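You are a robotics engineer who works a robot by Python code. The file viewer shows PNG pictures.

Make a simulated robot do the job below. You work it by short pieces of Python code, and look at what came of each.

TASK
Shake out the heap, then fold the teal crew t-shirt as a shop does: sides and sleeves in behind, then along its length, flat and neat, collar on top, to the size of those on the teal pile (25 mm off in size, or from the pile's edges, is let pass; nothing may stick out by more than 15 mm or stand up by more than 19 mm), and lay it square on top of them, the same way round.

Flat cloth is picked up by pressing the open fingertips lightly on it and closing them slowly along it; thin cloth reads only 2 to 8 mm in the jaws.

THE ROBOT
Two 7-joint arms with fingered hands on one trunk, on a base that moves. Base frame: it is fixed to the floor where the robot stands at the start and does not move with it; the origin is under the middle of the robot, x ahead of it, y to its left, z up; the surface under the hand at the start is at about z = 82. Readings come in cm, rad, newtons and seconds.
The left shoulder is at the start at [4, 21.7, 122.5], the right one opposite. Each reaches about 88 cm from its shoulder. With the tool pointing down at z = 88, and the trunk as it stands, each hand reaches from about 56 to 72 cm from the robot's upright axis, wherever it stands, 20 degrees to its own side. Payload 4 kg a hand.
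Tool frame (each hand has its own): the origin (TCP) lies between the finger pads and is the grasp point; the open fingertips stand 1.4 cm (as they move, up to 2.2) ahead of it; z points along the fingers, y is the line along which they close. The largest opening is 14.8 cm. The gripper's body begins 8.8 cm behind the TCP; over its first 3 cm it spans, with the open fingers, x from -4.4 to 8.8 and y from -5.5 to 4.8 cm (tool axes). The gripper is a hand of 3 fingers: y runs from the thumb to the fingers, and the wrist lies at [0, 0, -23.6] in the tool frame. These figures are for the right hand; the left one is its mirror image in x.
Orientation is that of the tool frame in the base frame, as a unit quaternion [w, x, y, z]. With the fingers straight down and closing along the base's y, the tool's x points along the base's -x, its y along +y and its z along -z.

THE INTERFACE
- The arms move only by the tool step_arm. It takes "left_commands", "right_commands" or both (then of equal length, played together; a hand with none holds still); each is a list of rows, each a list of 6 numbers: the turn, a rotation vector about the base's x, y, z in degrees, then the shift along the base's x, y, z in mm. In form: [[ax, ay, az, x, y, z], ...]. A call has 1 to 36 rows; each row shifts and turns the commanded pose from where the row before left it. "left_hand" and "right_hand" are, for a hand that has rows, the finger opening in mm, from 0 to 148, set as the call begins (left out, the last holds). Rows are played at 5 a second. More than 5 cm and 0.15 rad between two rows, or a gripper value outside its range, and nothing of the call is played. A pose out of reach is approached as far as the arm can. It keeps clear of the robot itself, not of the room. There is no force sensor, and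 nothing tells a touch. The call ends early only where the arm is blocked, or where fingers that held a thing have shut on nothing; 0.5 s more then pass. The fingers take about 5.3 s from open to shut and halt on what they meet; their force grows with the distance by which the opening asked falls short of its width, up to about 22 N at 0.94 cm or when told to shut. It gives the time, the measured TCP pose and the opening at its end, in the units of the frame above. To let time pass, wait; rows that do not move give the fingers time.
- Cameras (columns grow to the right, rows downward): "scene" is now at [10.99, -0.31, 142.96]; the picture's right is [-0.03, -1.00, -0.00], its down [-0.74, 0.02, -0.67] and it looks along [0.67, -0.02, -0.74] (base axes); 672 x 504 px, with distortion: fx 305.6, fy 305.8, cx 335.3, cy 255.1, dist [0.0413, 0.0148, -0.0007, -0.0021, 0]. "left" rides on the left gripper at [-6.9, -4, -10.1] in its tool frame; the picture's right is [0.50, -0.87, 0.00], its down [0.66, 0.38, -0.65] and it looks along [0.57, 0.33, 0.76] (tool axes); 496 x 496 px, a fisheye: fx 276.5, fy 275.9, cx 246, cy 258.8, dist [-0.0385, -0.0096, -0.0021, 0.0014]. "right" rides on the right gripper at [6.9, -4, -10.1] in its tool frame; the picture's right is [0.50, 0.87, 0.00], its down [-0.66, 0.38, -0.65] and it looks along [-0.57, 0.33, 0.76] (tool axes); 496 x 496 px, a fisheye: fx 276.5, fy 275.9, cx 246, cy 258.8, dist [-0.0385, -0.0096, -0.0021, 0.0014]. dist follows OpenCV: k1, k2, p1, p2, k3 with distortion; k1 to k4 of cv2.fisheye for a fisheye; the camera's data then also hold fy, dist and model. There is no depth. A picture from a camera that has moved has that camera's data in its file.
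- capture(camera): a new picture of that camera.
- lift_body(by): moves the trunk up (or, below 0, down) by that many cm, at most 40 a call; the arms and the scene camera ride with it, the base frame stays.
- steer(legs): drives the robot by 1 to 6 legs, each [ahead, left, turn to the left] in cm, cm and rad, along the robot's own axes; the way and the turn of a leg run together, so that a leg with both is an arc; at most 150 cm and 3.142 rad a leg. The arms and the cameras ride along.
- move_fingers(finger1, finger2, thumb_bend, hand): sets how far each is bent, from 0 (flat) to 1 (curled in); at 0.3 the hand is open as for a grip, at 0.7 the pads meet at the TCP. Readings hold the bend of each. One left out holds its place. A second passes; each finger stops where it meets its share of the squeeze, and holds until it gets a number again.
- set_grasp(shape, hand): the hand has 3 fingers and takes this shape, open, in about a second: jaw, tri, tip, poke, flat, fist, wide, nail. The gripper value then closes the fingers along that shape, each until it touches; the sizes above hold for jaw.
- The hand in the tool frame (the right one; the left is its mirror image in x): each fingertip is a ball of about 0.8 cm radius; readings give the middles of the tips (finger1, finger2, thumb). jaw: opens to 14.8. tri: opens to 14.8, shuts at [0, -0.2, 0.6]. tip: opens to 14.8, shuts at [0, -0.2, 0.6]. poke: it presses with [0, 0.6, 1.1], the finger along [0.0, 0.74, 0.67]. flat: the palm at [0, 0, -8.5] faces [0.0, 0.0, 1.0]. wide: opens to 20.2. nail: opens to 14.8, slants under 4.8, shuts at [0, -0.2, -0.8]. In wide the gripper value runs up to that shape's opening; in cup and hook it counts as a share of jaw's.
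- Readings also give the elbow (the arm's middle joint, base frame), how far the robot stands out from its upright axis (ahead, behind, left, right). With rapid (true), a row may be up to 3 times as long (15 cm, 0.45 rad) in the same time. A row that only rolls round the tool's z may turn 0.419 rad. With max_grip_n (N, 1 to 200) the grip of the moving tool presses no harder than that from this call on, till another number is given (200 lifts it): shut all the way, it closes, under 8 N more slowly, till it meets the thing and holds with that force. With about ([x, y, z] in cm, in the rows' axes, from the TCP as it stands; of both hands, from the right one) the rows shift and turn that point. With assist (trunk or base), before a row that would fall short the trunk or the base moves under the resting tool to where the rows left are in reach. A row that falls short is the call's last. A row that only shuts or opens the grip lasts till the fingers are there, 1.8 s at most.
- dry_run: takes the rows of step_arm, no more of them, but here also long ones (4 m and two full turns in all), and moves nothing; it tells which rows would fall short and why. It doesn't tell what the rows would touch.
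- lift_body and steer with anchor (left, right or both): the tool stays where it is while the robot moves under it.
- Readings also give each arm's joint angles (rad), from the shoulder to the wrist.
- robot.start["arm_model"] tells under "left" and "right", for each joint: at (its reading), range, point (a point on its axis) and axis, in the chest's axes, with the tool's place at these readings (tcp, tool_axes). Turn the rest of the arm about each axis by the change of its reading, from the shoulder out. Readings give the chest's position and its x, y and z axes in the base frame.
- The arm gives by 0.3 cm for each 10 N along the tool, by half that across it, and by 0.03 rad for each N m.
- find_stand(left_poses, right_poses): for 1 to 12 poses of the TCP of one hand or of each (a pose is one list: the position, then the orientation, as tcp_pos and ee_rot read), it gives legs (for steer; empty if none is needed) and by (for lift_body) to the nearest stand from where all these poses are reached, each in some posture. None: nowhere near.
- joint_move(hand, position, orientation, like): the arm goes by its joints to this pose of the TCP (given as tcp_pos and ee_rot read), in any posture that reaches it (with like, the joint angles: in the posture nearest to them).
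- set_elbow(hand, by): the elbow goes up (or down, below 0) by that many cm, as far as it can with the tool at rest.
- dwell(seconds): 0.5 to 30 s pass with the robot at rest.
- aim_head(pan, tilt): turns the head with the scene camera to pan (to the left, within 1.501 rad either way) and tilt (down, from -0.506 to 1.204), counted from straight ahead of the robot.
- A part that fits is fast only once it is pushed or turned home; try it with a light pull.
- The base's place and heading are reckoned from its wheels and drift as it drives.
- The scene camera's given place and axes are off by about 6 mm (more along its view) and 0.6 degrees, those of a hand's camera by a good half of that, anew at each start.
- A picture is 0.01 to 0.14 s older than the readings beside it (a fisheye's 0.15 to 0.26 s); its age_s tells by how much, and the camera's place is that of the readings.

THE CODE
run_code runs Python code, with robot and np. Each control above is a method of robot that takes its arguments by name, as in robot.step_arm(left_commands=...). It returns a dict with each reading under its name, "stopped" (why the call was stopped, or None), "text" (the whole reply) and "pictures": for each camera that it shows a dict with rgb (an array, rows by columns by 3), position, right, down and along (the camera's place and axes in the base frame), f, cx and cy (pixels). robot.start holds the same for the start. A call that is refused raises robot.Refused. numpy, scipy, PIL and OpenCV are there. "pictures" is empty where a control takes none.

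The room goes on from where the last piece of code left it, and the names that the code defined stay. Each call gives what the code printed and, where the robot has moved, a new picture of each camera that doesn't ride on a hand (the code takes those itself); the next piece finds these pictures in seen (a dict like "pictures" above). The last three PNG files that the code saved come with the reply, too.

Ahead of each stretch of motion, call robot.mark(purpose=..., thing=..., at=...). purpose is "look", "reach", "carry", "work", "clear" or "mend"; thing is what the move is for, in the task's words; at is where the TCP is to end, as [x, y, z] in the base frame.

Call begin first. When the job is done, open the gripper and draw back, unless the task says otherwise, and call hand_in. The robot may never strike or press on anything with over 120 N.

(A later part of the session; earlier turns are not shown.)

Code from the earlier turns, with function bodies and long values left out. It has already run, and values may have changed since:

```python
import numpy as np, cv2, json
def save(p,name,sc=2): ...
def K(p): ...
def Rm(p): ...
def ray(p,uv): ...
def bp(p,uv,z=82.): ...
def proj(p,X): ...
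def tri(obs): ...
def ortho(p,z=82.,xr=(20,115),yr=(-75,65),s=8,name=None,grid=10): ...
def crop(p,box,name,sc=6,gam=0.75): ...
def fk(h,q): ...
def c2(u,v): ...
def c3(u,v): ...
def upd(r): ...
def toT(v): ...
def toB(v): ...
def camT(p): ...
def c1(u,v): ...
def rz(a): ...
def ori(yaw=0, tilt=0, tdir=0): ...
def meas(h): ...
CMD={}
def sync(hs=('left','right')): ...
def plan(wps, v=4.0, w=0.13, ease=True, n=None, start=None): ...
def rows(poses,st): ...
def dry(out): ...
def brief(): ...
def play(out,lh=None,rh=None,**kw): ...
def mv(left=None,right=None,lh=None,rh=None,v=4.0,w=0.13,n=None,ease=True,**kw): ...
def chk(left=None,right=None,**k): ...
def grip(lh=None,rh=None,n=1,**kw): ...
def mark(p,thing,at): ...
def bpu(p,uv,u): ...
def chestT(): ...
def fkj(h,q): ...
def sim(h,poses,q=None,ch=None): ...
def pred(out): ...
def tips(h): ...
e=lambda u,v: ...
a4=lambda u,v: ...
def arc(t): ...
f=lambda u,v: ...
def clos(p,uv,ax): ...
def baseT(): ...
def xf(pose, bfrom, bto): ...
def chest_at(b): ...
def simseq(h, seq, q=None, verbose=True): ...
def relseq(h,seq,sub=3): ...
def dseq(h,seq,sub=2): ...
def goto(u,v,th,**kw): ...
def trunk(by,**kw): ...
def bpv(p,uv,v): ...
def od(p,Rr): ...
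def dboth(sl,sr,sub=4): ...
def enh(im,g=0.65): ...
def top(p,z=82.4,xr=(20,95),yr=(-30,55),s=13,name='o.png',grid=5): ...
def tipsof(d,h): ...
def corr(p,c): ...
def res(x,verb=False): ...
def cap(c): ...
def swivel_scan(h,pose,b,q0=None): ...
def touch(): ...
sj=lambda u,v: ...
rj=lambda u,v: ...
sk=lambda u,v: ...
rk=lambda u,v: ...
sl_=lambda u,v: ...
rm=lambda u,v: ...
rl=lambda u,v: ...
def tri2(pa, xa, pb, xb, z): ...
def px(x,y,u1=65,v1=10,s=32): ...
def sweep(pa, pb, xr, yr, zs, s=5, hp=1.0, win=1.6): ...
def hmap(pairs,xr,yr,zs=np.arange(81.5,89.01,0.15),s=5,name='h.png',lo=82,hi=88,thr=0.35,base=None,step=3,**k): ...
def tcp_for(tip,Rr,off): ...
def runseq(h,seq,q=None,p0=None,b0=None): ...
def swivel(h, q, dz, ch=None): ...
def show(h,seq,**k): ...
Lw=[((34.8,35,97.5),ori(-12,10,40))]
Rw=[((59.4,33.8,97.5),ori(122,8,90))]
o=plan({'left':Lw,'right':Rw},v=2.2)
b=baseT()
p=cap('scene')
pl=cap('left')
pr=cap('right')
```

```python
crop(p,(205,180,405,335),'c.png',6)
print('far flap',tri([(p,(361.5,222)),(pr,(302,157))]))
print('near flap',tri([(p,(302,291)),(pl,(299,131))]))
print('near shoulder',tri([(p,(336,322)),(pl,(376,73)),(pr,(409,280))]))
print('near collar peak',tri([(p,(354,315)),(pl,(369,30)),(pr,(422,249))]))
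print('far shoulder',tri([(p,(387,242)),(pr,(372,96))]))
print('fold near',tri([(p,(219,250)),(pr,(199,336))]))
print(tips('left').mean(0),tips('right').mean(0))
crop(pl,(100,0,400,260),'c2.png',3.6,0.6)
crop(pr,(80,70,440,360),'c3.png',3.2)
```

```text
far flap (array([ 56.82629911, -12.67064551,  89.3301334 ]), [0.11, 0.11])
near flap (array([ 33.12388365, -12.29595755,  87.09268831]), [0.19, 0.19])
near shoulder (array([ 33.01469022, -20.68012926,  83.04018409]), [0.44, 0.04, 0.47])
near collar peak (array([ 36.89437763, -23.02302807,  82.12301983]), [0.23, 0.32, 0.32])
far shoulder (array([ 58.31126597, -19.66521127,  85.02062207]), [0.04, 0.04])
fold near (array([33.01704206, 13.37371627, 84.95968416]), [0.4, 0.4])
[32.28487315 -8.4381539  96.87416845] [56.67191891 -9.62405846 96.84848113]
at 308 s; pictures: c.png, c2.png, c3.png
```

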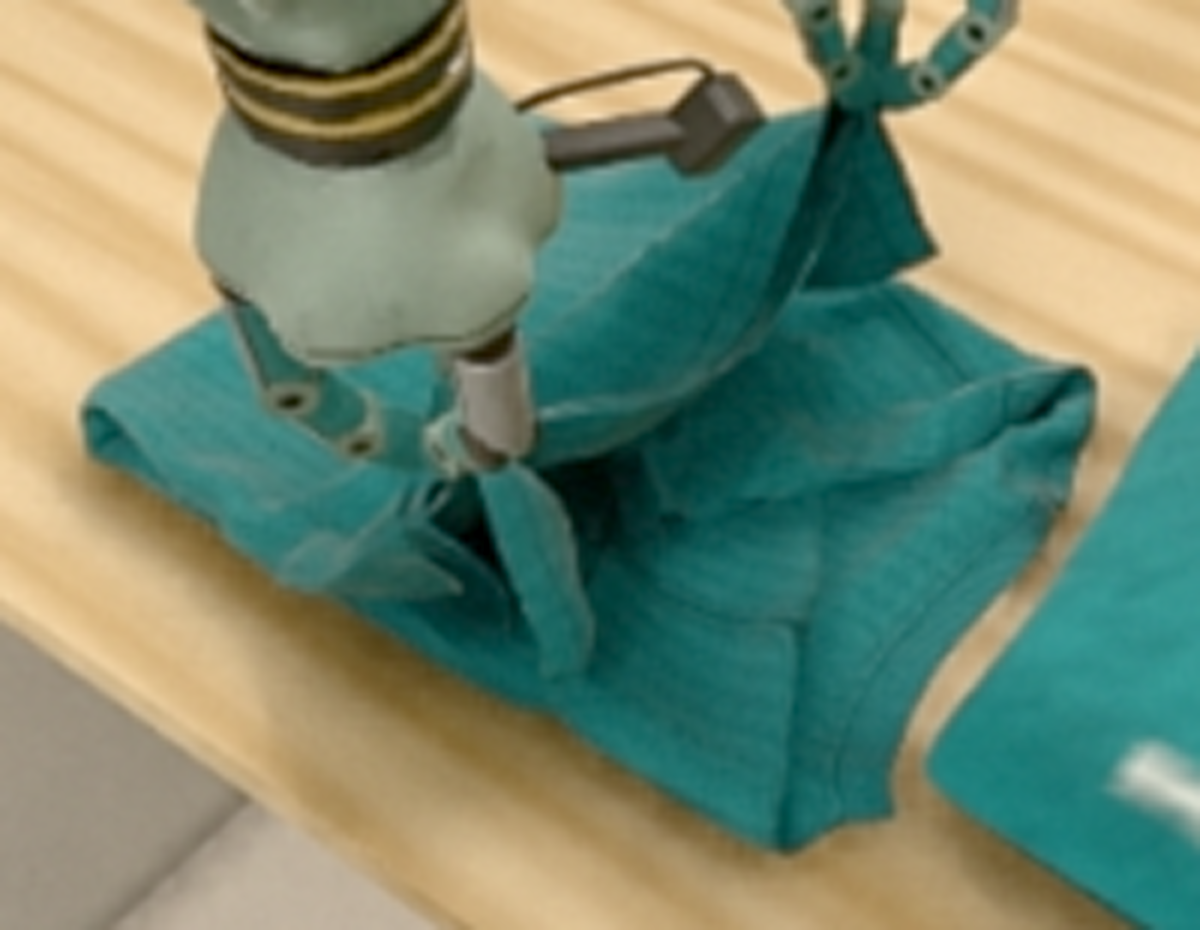

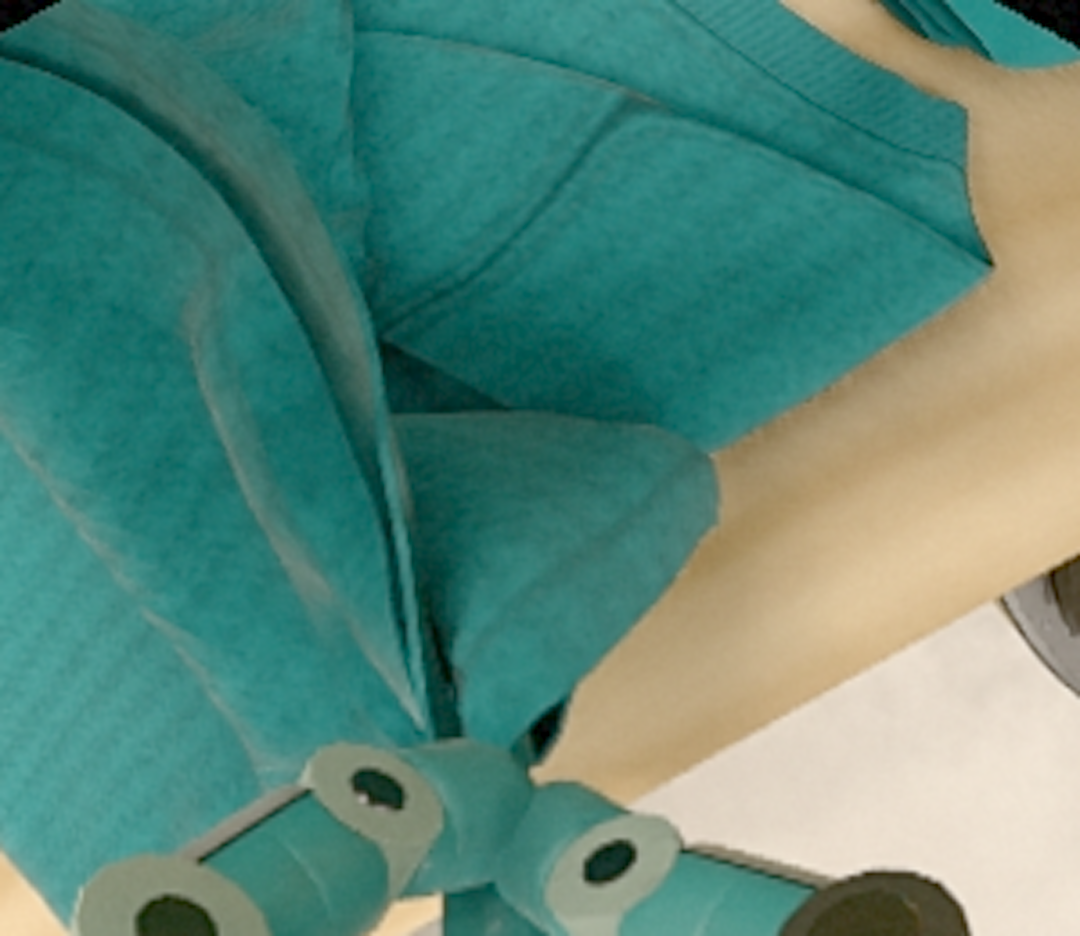

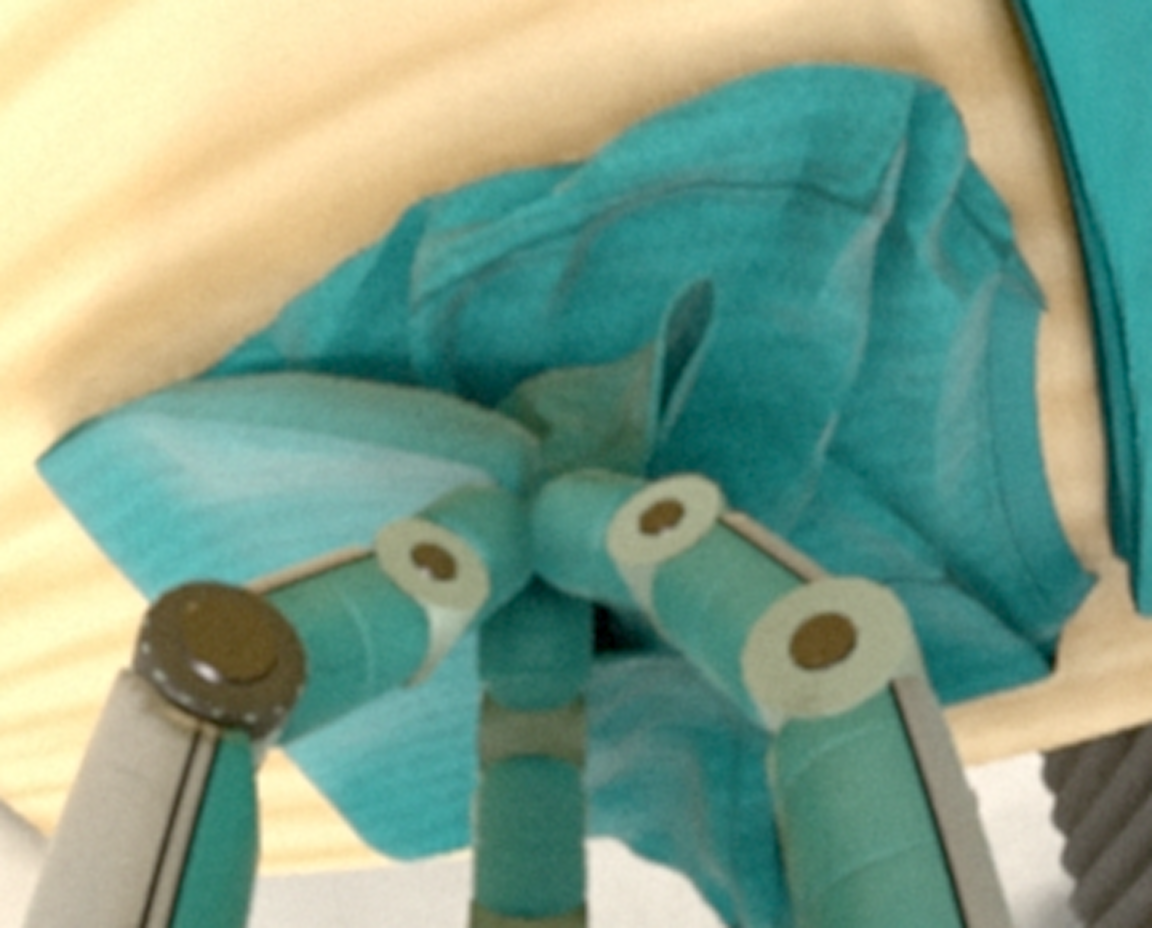

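```python
B=baseT()
L1=[((38,-11,97.6),ori(-18,16,20)),((42.3,-14.0,96.3),ori(-22,22,5)),((42.6,-14.5,94.4),ori(-24,22,5))]
R1=[((54,-11.2,96.6),ori(128,9,140)),((51.0,-12.8,94.4),ori(132,16,172)),((50.8,-13.0,92.4),ori(134,16,172))]
L2=[((38.5,-15.5,93.0),ori(-30,22,15)),((35,-16.8,89.8),ori(-38,22,25)),((33.5,-17.8,85.6),ori(-44,22,30))]
R2=[((54.2,-14.2,91.4),ori(144,12,150)),((57,-15.4,89.2),ori(154,12,120)),((58,-16.4,86.4),ori(162,14,100))]
show('left',[(x,B) for x in L1+L2]); show('right',[(x,B) for x in R1+R2])
print(chk(left=L1+L2,right=R1+R2))
```

```text
l [ 38. -11.  98.] [ -3. -46.  65.] e [  5.  -9. 125.] maxv -6.7 q [ 1.79 -0.27 -1.83  1.21 -1.81  1.34 -1.93] q2min -0.27 q4 1.21 1.31 q5 -1.81 err 0.0
l [ 42. -14.  96.] [ -3. -46.  65.] e [  6. -10. 122.] maxv -8.6 q [ 1.71 -0.33 -1.79  1.14 -1.84  1.22 -1.94] q2min -0.33 q4 1.14 1.2 q5 -1.84 err 0.0
l [ 43. -14.  94.] [ -3. -46.  65.] e [  7. -10. 121.] maxv -9.6 q [ 1.67 -0.34 -1.81  1.13 -1.86  1.19 -1.95] q2min -0.34 q4 1.13 1.14 q5 -1.86 err 0.0
l [ 38. -16.  93.] [ -3. -46.  65.] e [  5.  -8. 123.] maxv -8.2 q [ 1.72 -0.27 -1.87  1.4  -1.98  1.16 -1.8 ] q2min -0.33 q4 1.16 1.4 q5 -1.98 err 0.0
l [ 35. -17.  90.] [ -3. -46.  65.] e [  5.  -8. 123.] maxv -7.9 q [ 1.73 -0.27 -1.97  1.57 -2.12  1.15 -1.71] q2min -0.27 q4 1.42 1.57 q5 -2.12 err 0.0
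l [ 34. -18.  86.] [ -3. -46.  65.] e [  6.  -9. 121.] maxv -8.0 q [ 1.69 -0.3  -2.06  1.61 -2.22  1.13 -1.69] q2min -0.3 q4 1.58 1.61 q5 -2.22 err 0.0
r [ 54. -11.  97.] [ -3. -46.  65.] e [ 53. -41. 125.] maxv -40.3 q [ 1.87  0.88 -2.06  1.35 -1.64  1.52  0.4 ] q2min 0.86 q4 1.33 1.35 q5 -1.72 err 0.0
r [ 51. -13.  94.] [ -3. -46.  65.] e [ 53. -41. 123.] maxv -40.7 q [ 1.81  0.89 -2.04  1.33 -1.53  1.57  0.25] q2min 0.88 q4 1.33 1.35 q5 -1.63 err 0.0
r [ 51. -13.  92.] [ -3. -46.  65.] e [ 53. -41. 122.] maxv -40.7 q [ 1.77  0.89 -2.03  1.34 -1.53  1.53  0.24] q2min 0.89 q4 1.33 1.34 q5 -1.53 err 0.0
r [ 54. -14.  91.] [ -3. -46.  65.] e [ 54. -43. 122.] maxv -41.0 q [ 1.77  0.97 -2.04  1.4  -1.61  1.42  0.1 ] q2min 0.9 q4 1.35 1.4 q5 -1.61 err 0.0
r [ 57. -15.  89.] [ -3. -46.  65.] e [ 55. -46. 120.] maxv -43.6 q [ 1.74  1.04 -2.04  1.45 -1.67  1.28 -0.02] q2min 0.98 q4 1.4 1.45 q5 -1.67 err 0.0
r [ 58. -16.  86.] [ -3. -46.  65.] e [ 55. -48. 119.] maxv -46.1 q [ 1.68  1.1  -2.05  1.52 -1.74  1.13 -0.06] q2min 1.05 q4 1.46 1.52 q5 -1.74 err 0.0
['every row is in reach']
at 308 s; pictures: scene
```

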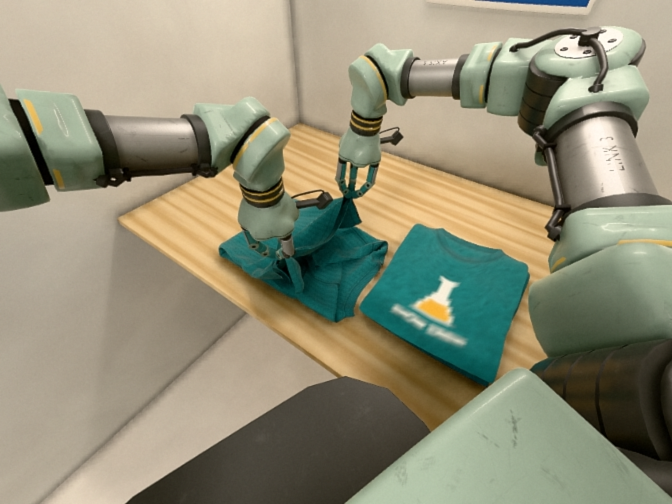

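```python
L1=[((38,-11,97.7),ori(-18,16,20)),((41.8,-14.0,96.6),ori(-22,22,5)),((42.1,-14.5,94.6),ori(-24,22,5))]
R1=[((54,-11.2,96.6),ori(128,9,140)),((51.3,-12.8,94.6),ori(132,16,172)),((51.1,-13.0,92.6),ori(134,16,172))]
mv(left=L1,right=R1,v=1.8)
p=cap('scene'); pl=cap('left'); pr=cap('right'); save(pl,'l.png'); save(pr,'r.png'); crop(p,(205,180,405,335),'c.png',6)
```

```text
at 312 s; pictures: scene, l.png, r.png, c.png
```

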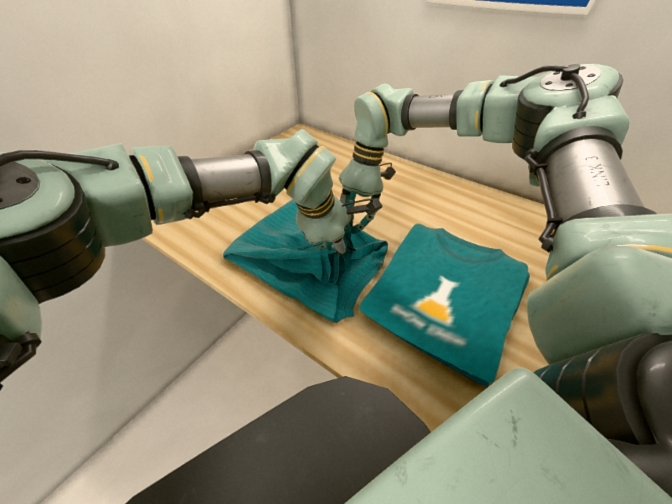

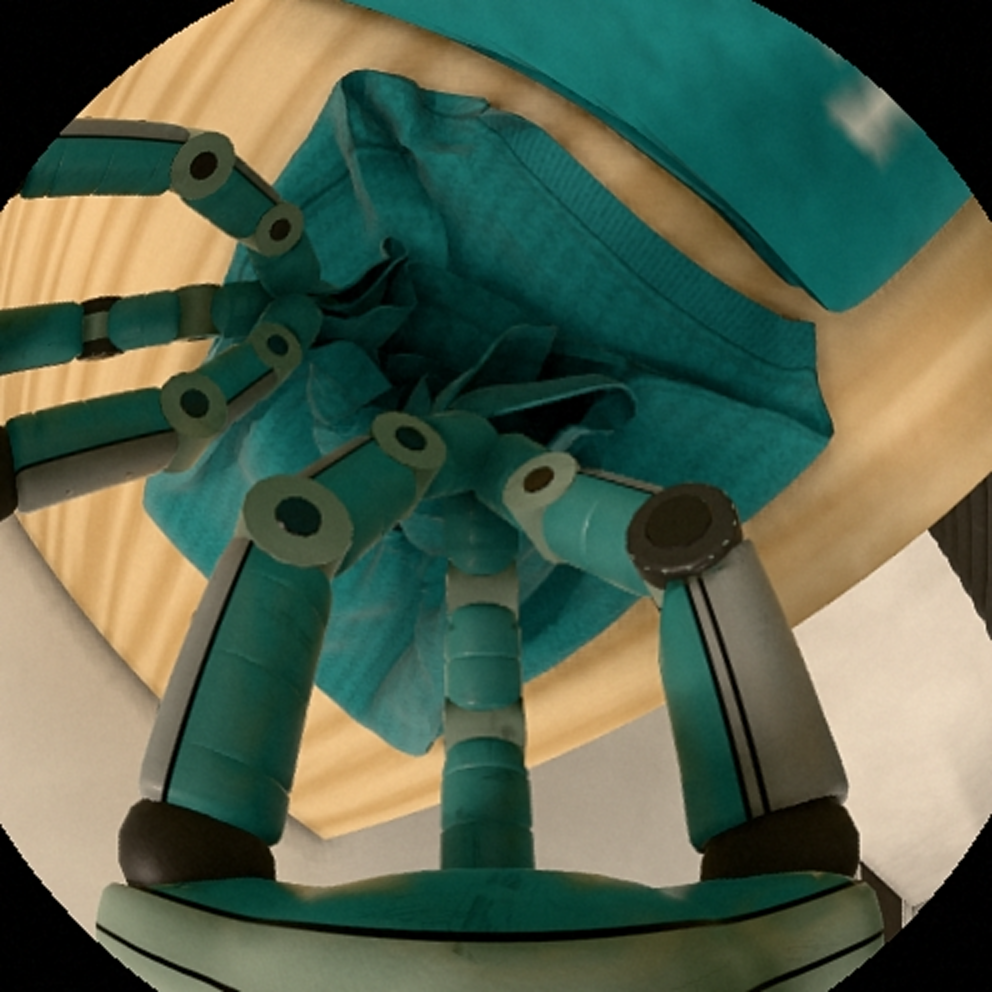

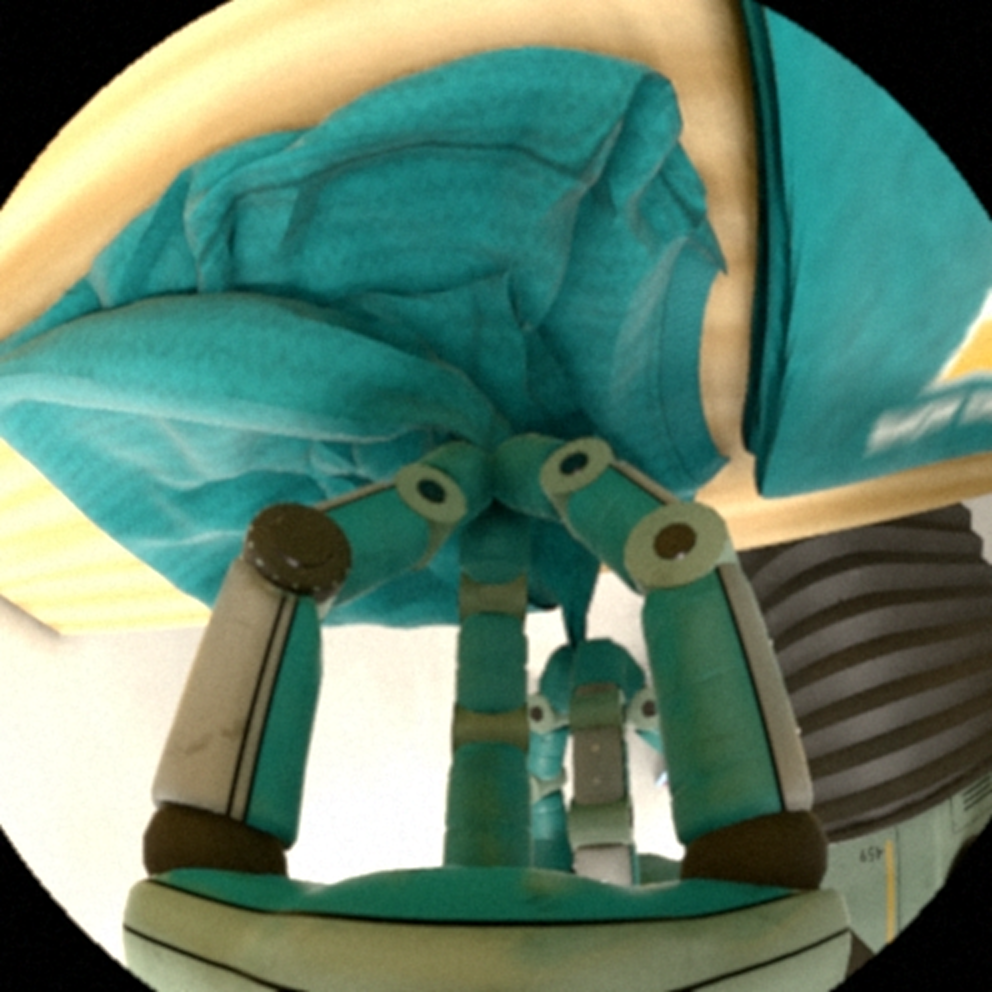

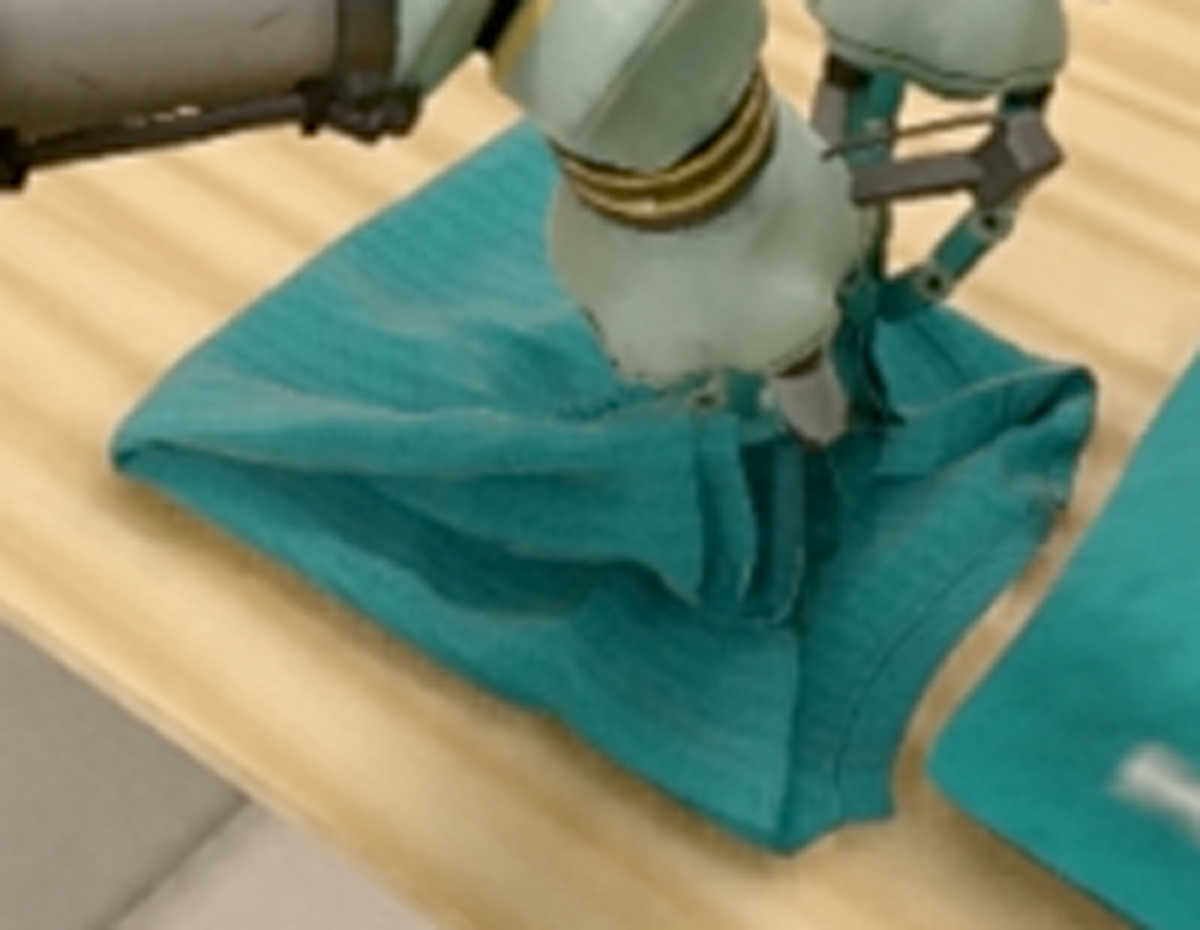

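```python
print('near flap',tri([(p,(205+780/6,180+622/6)),(pl,(316,203))]))
print('far flap',tri([(p,(205+895/6,180+418/6)),(pl,(195,121)),(pr,(254,137))]))
print('far flap2',tri([(pl,(195,121)),(pr,(254,137))]))
crop(pl,(130,90,350,260),'c2.png',5.2,0.55)
crop(pr,(130,90,350,240),'c3.png',5.2,0.8)
```

```text
near flap (array([ 40.1060595 , -15.79887085,  84.87170243]), [0.39, 0.39])
far flap (array([ 51.9673541 , -13.96374561,  84.19117489]), [0.1, 0.12, 0.04])
far flap2 (array([ 51.90834077, -13.93910785,  84.02701101]), [0.01, 0.01])
at 312 s; pictures: c2.png, c3.png
```

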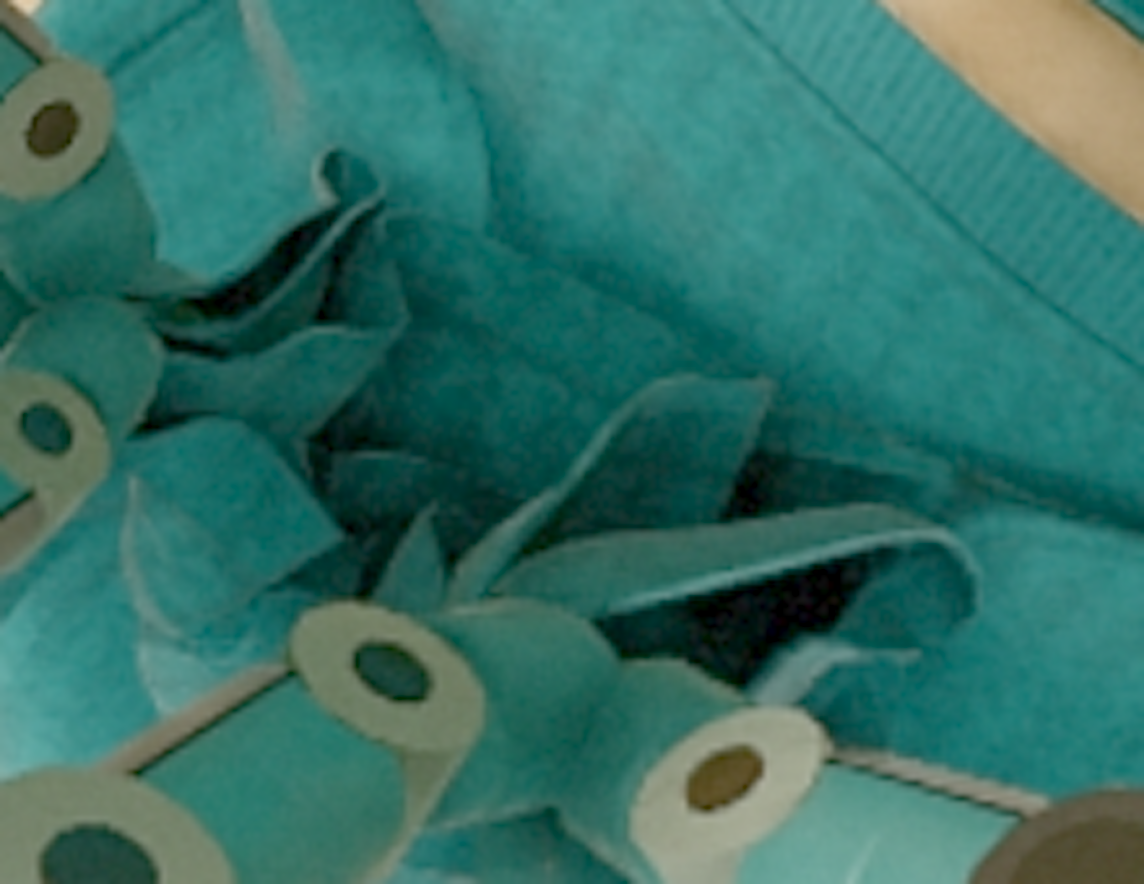

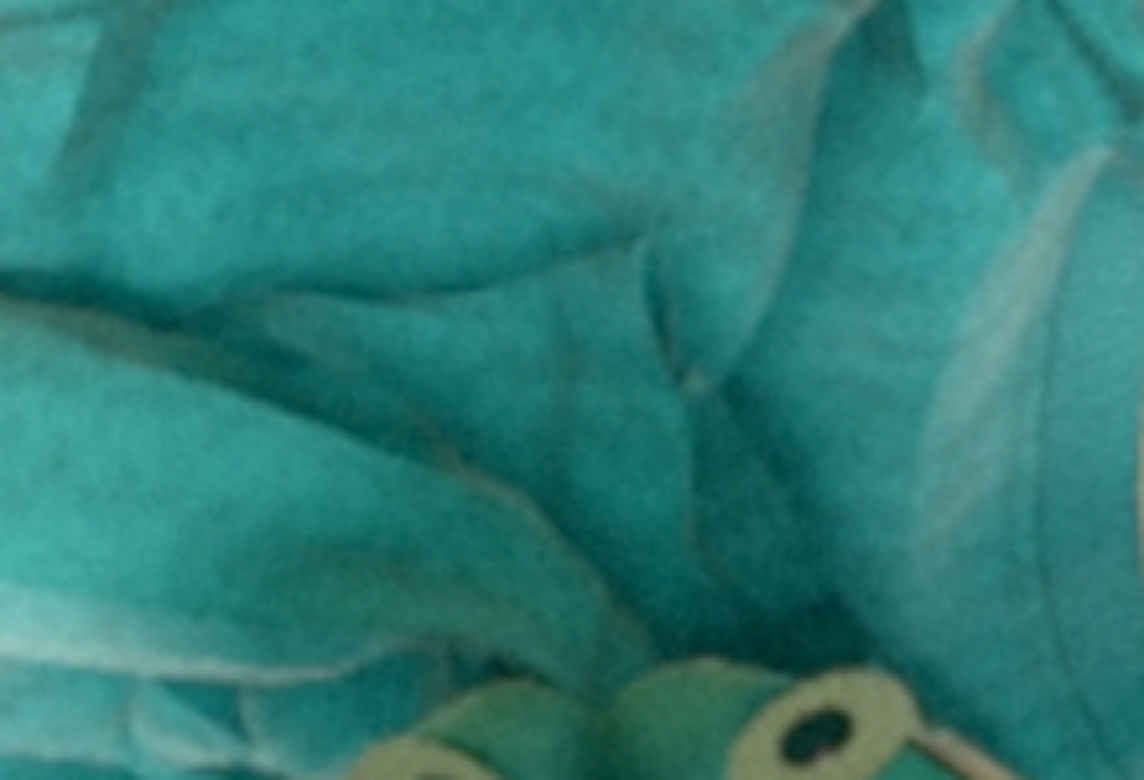

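```python
L2=[((38.3,-15.4,94.3),ori(-30,22,15)),((34.5,-16.4,92.0),ori(-38,22,25)),((33.4,-17.2,88.5),ori(-42,22,30)),((33.5,-17.7,86.0),ori(-44,22,30))]
R2=[((54.5,-13.9,92.2),ori(144,12,150)),((57.5,-14.9,90.4),ori(154,12,120)),((58.3,-15.8,88.2),ori(160,14,100)),((58.2,-16.3,86.8),ori(162,14,100))]
mv(left=L2,right=R2,v=1.8)
p=cap('scene'); pl=cap('left'); pr=cap('right'); save(pl,'l.png'); save(pr,'r.png'); crop(p,(205,180,405,335),'c.png',6)
```

```text
at 320 s; pictures: scene, l.png, r.png, c.png
```

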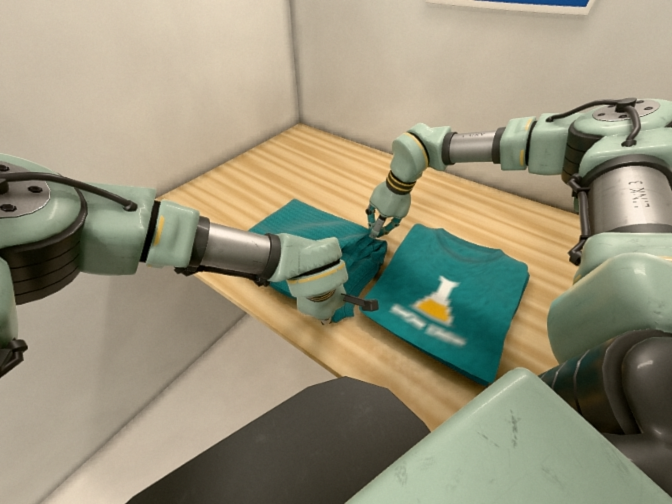

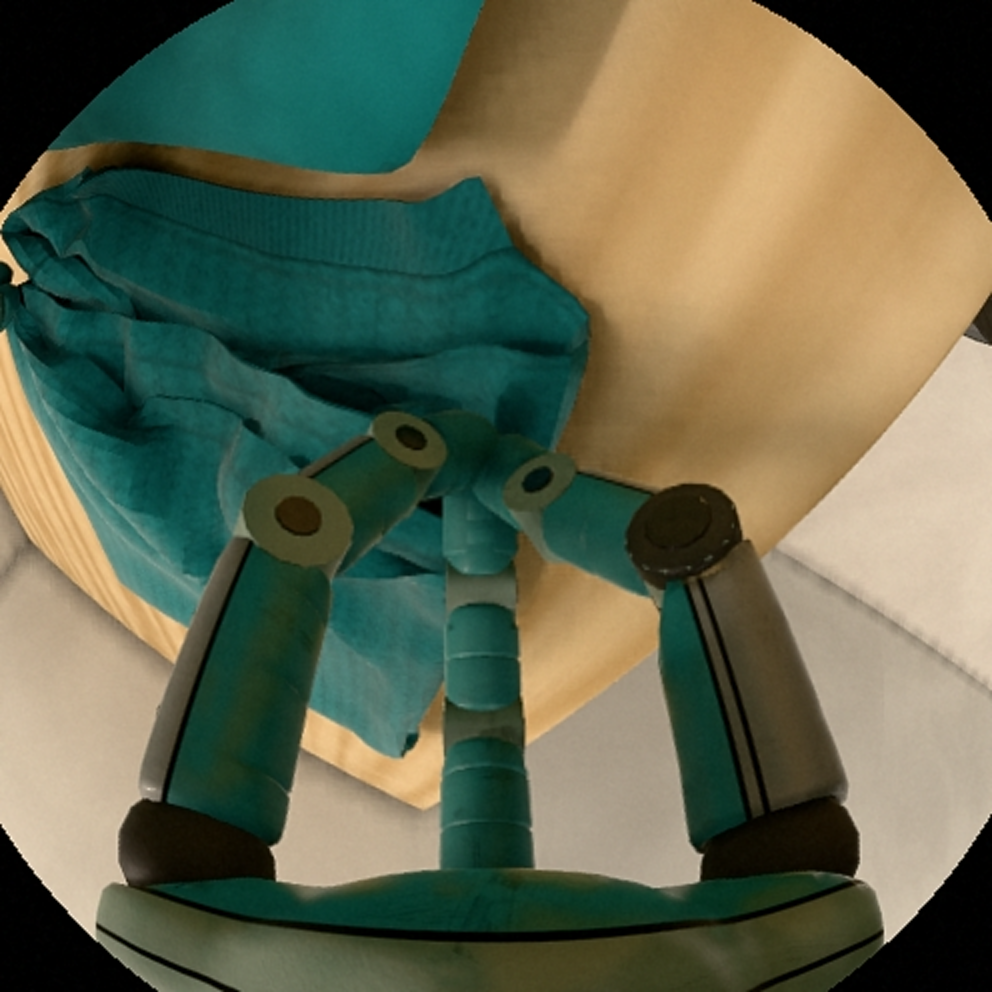

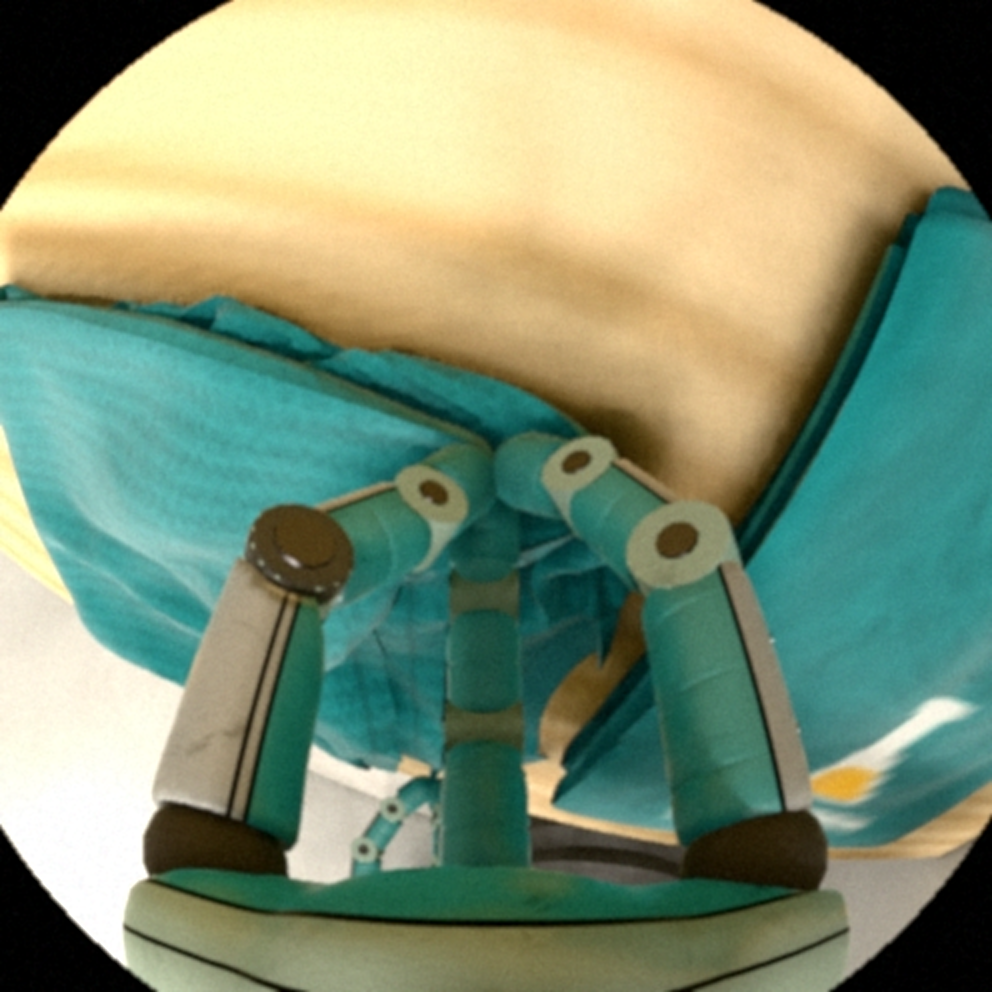

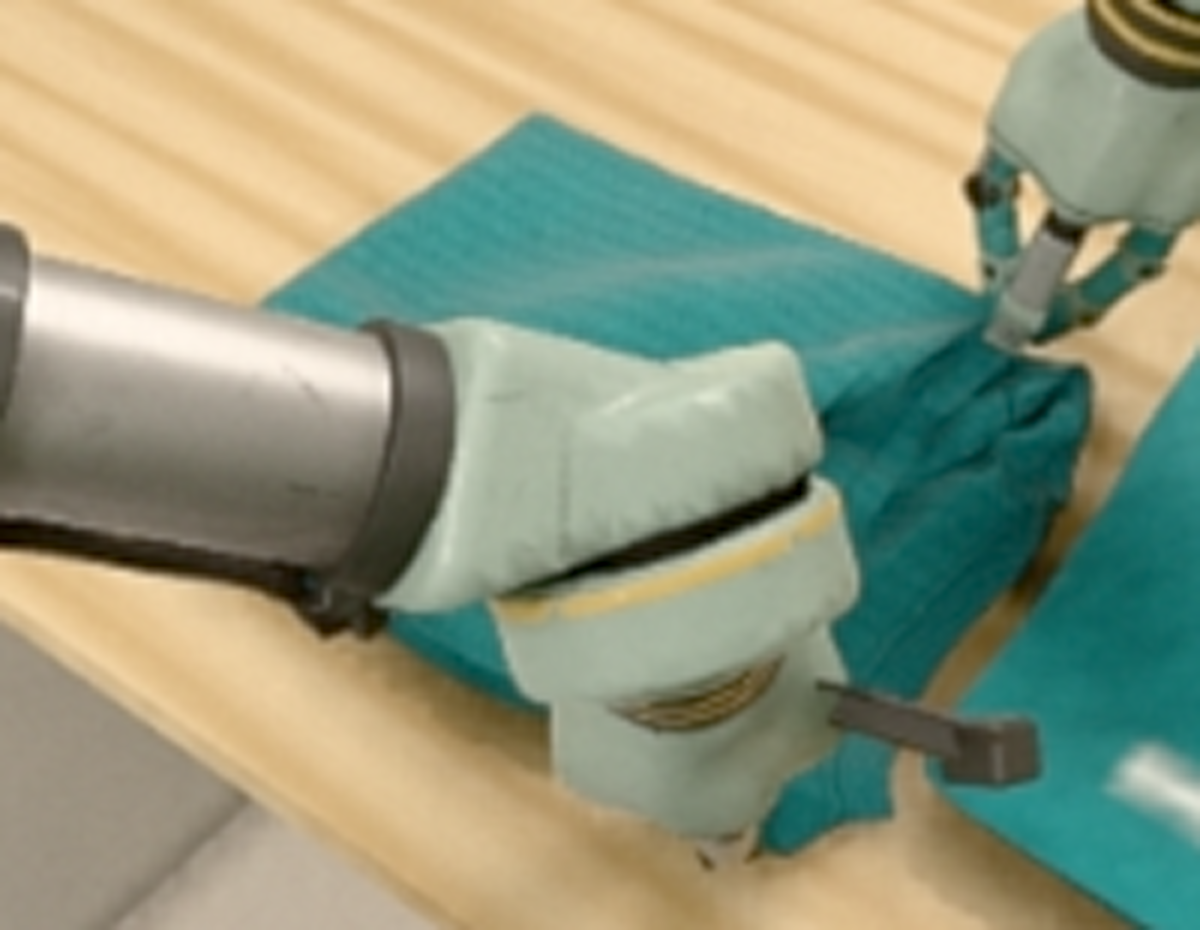

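```python
top(pl,z=84.0,xr=(26,66),yr=(-28,18),s=24,name='o.png')
top(pr,z=84.5,xr=(26,66),yr=(-28,18),s=24,name='o3.png')
top(p,z=84.0,xr=(26,66),yr=(-28,18),s=24,name='o2.png')
```

```text
at 320 s; pictures: o.png, o3.png, o2.png
```

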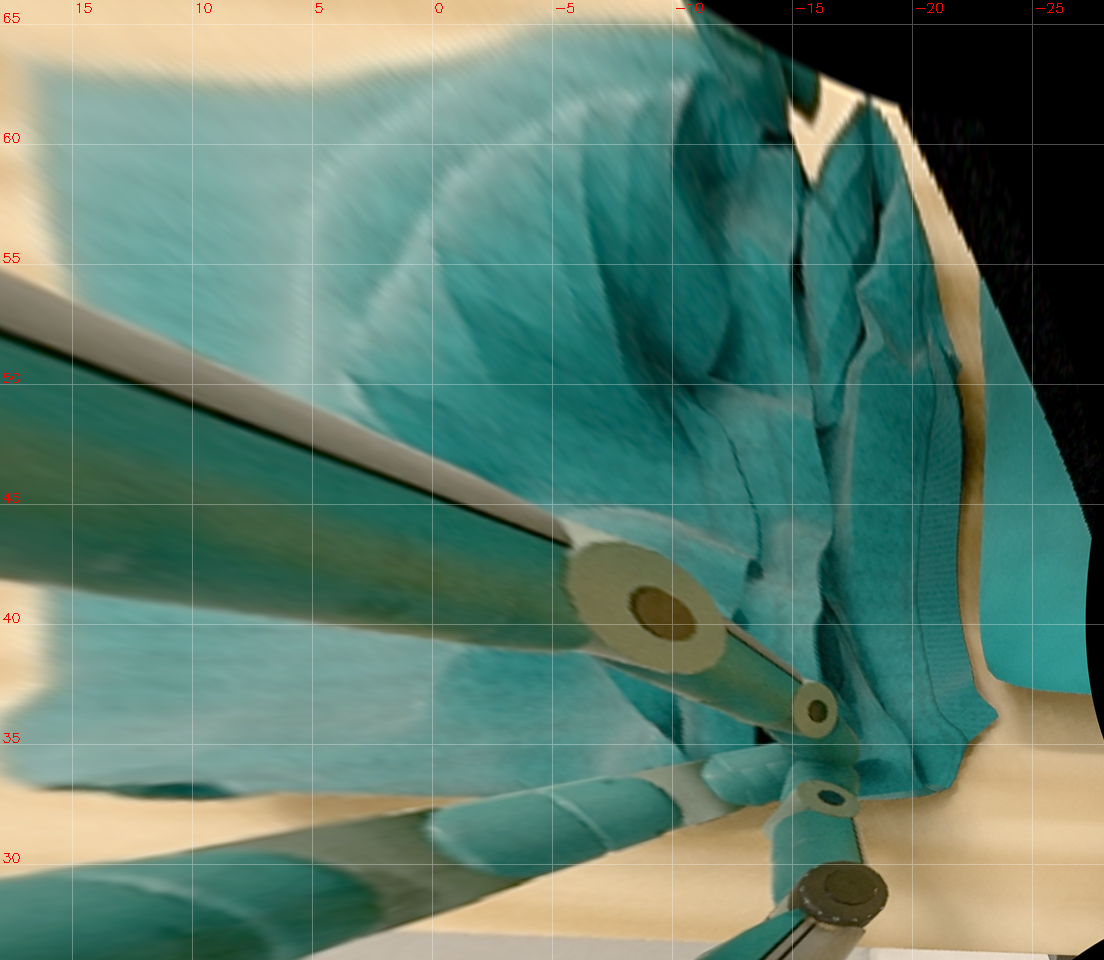

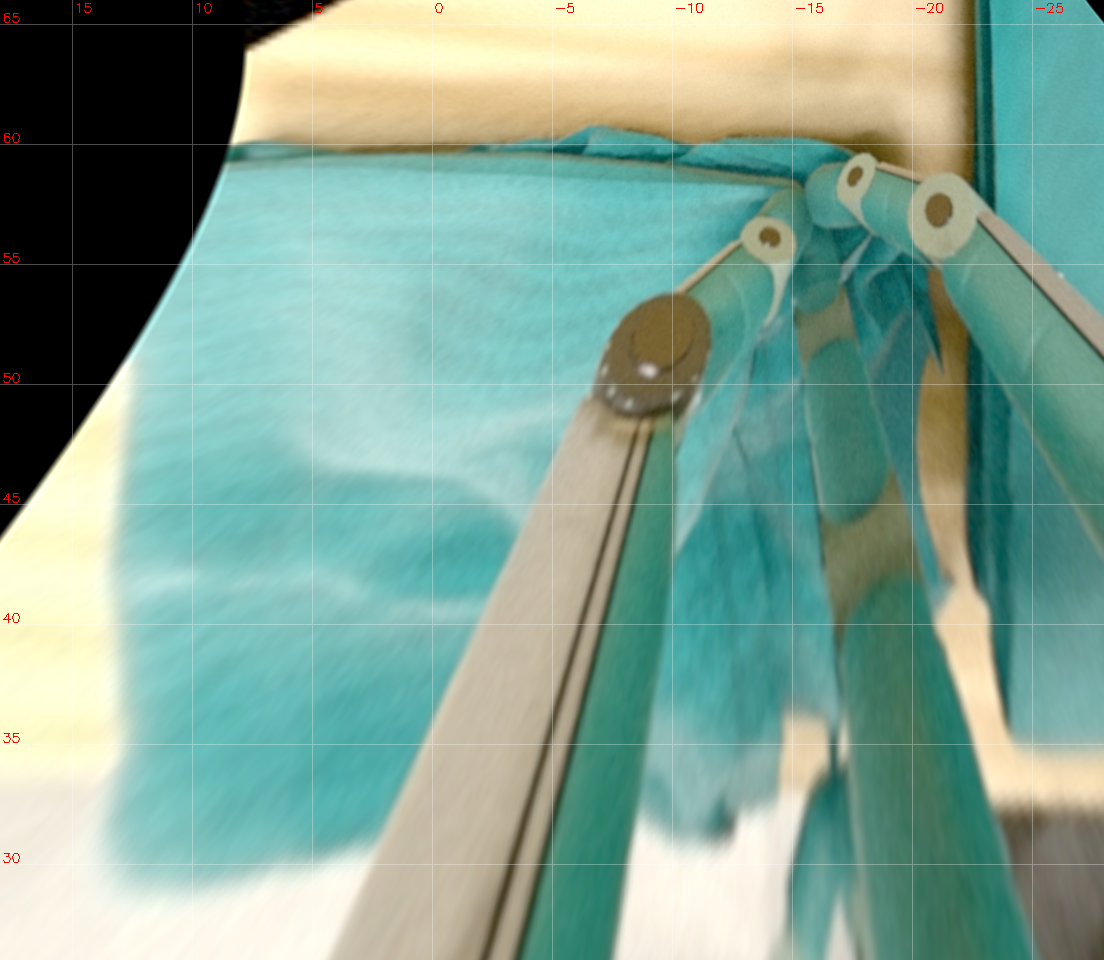

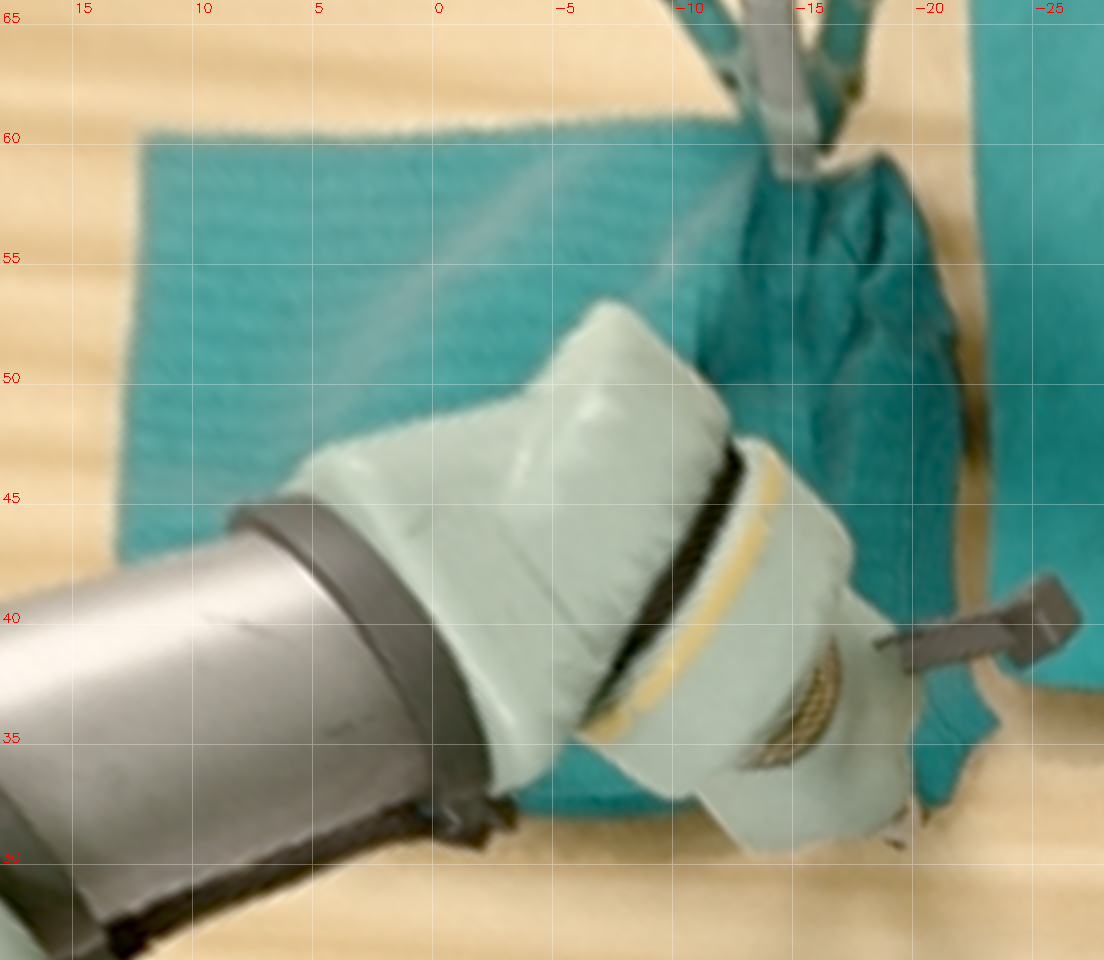

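```python
mv(left=[((33.3,-18.7,85.5),None)],right=[((58.3,-16.6,86.6),None)],n=2,ease=False)
mark('clear','teal t-shirt',(56,-14,96))
pR=CMD['right'][0]; pL=CMD['left'][0]
mv(left=[(pL+np.array([0,0,0.5]),None)],right=[(pR+np.array([0,0,0.5]),None)],n=5,ease=False,lh=26,rh=26)
pl=cap('left'); pr=cap('right'); crop(pl,(100,100,400,330),'c2.png',3.6,0.6); crop(pr,(100,100,400,330),'c3.png',3.6); touch()
```

```text
left cmd z 86.00 err [ 0.02  0.12 -0.05] tips [[-1.77, 1.12, 0.53], [1.88, 1.07, 0.62], [0.02, -2.1, 0.61]] 2.66
right cmd z 87.10 err [ 0.08  0.21 -0.08] tips [[1.83, 1.18, 0.61], [-1.77, 1.08, 0.61], [-0.01, -2.07, 0.62]] 2.76
at 328 s; pictures: scene, c2.png, c3.png
```

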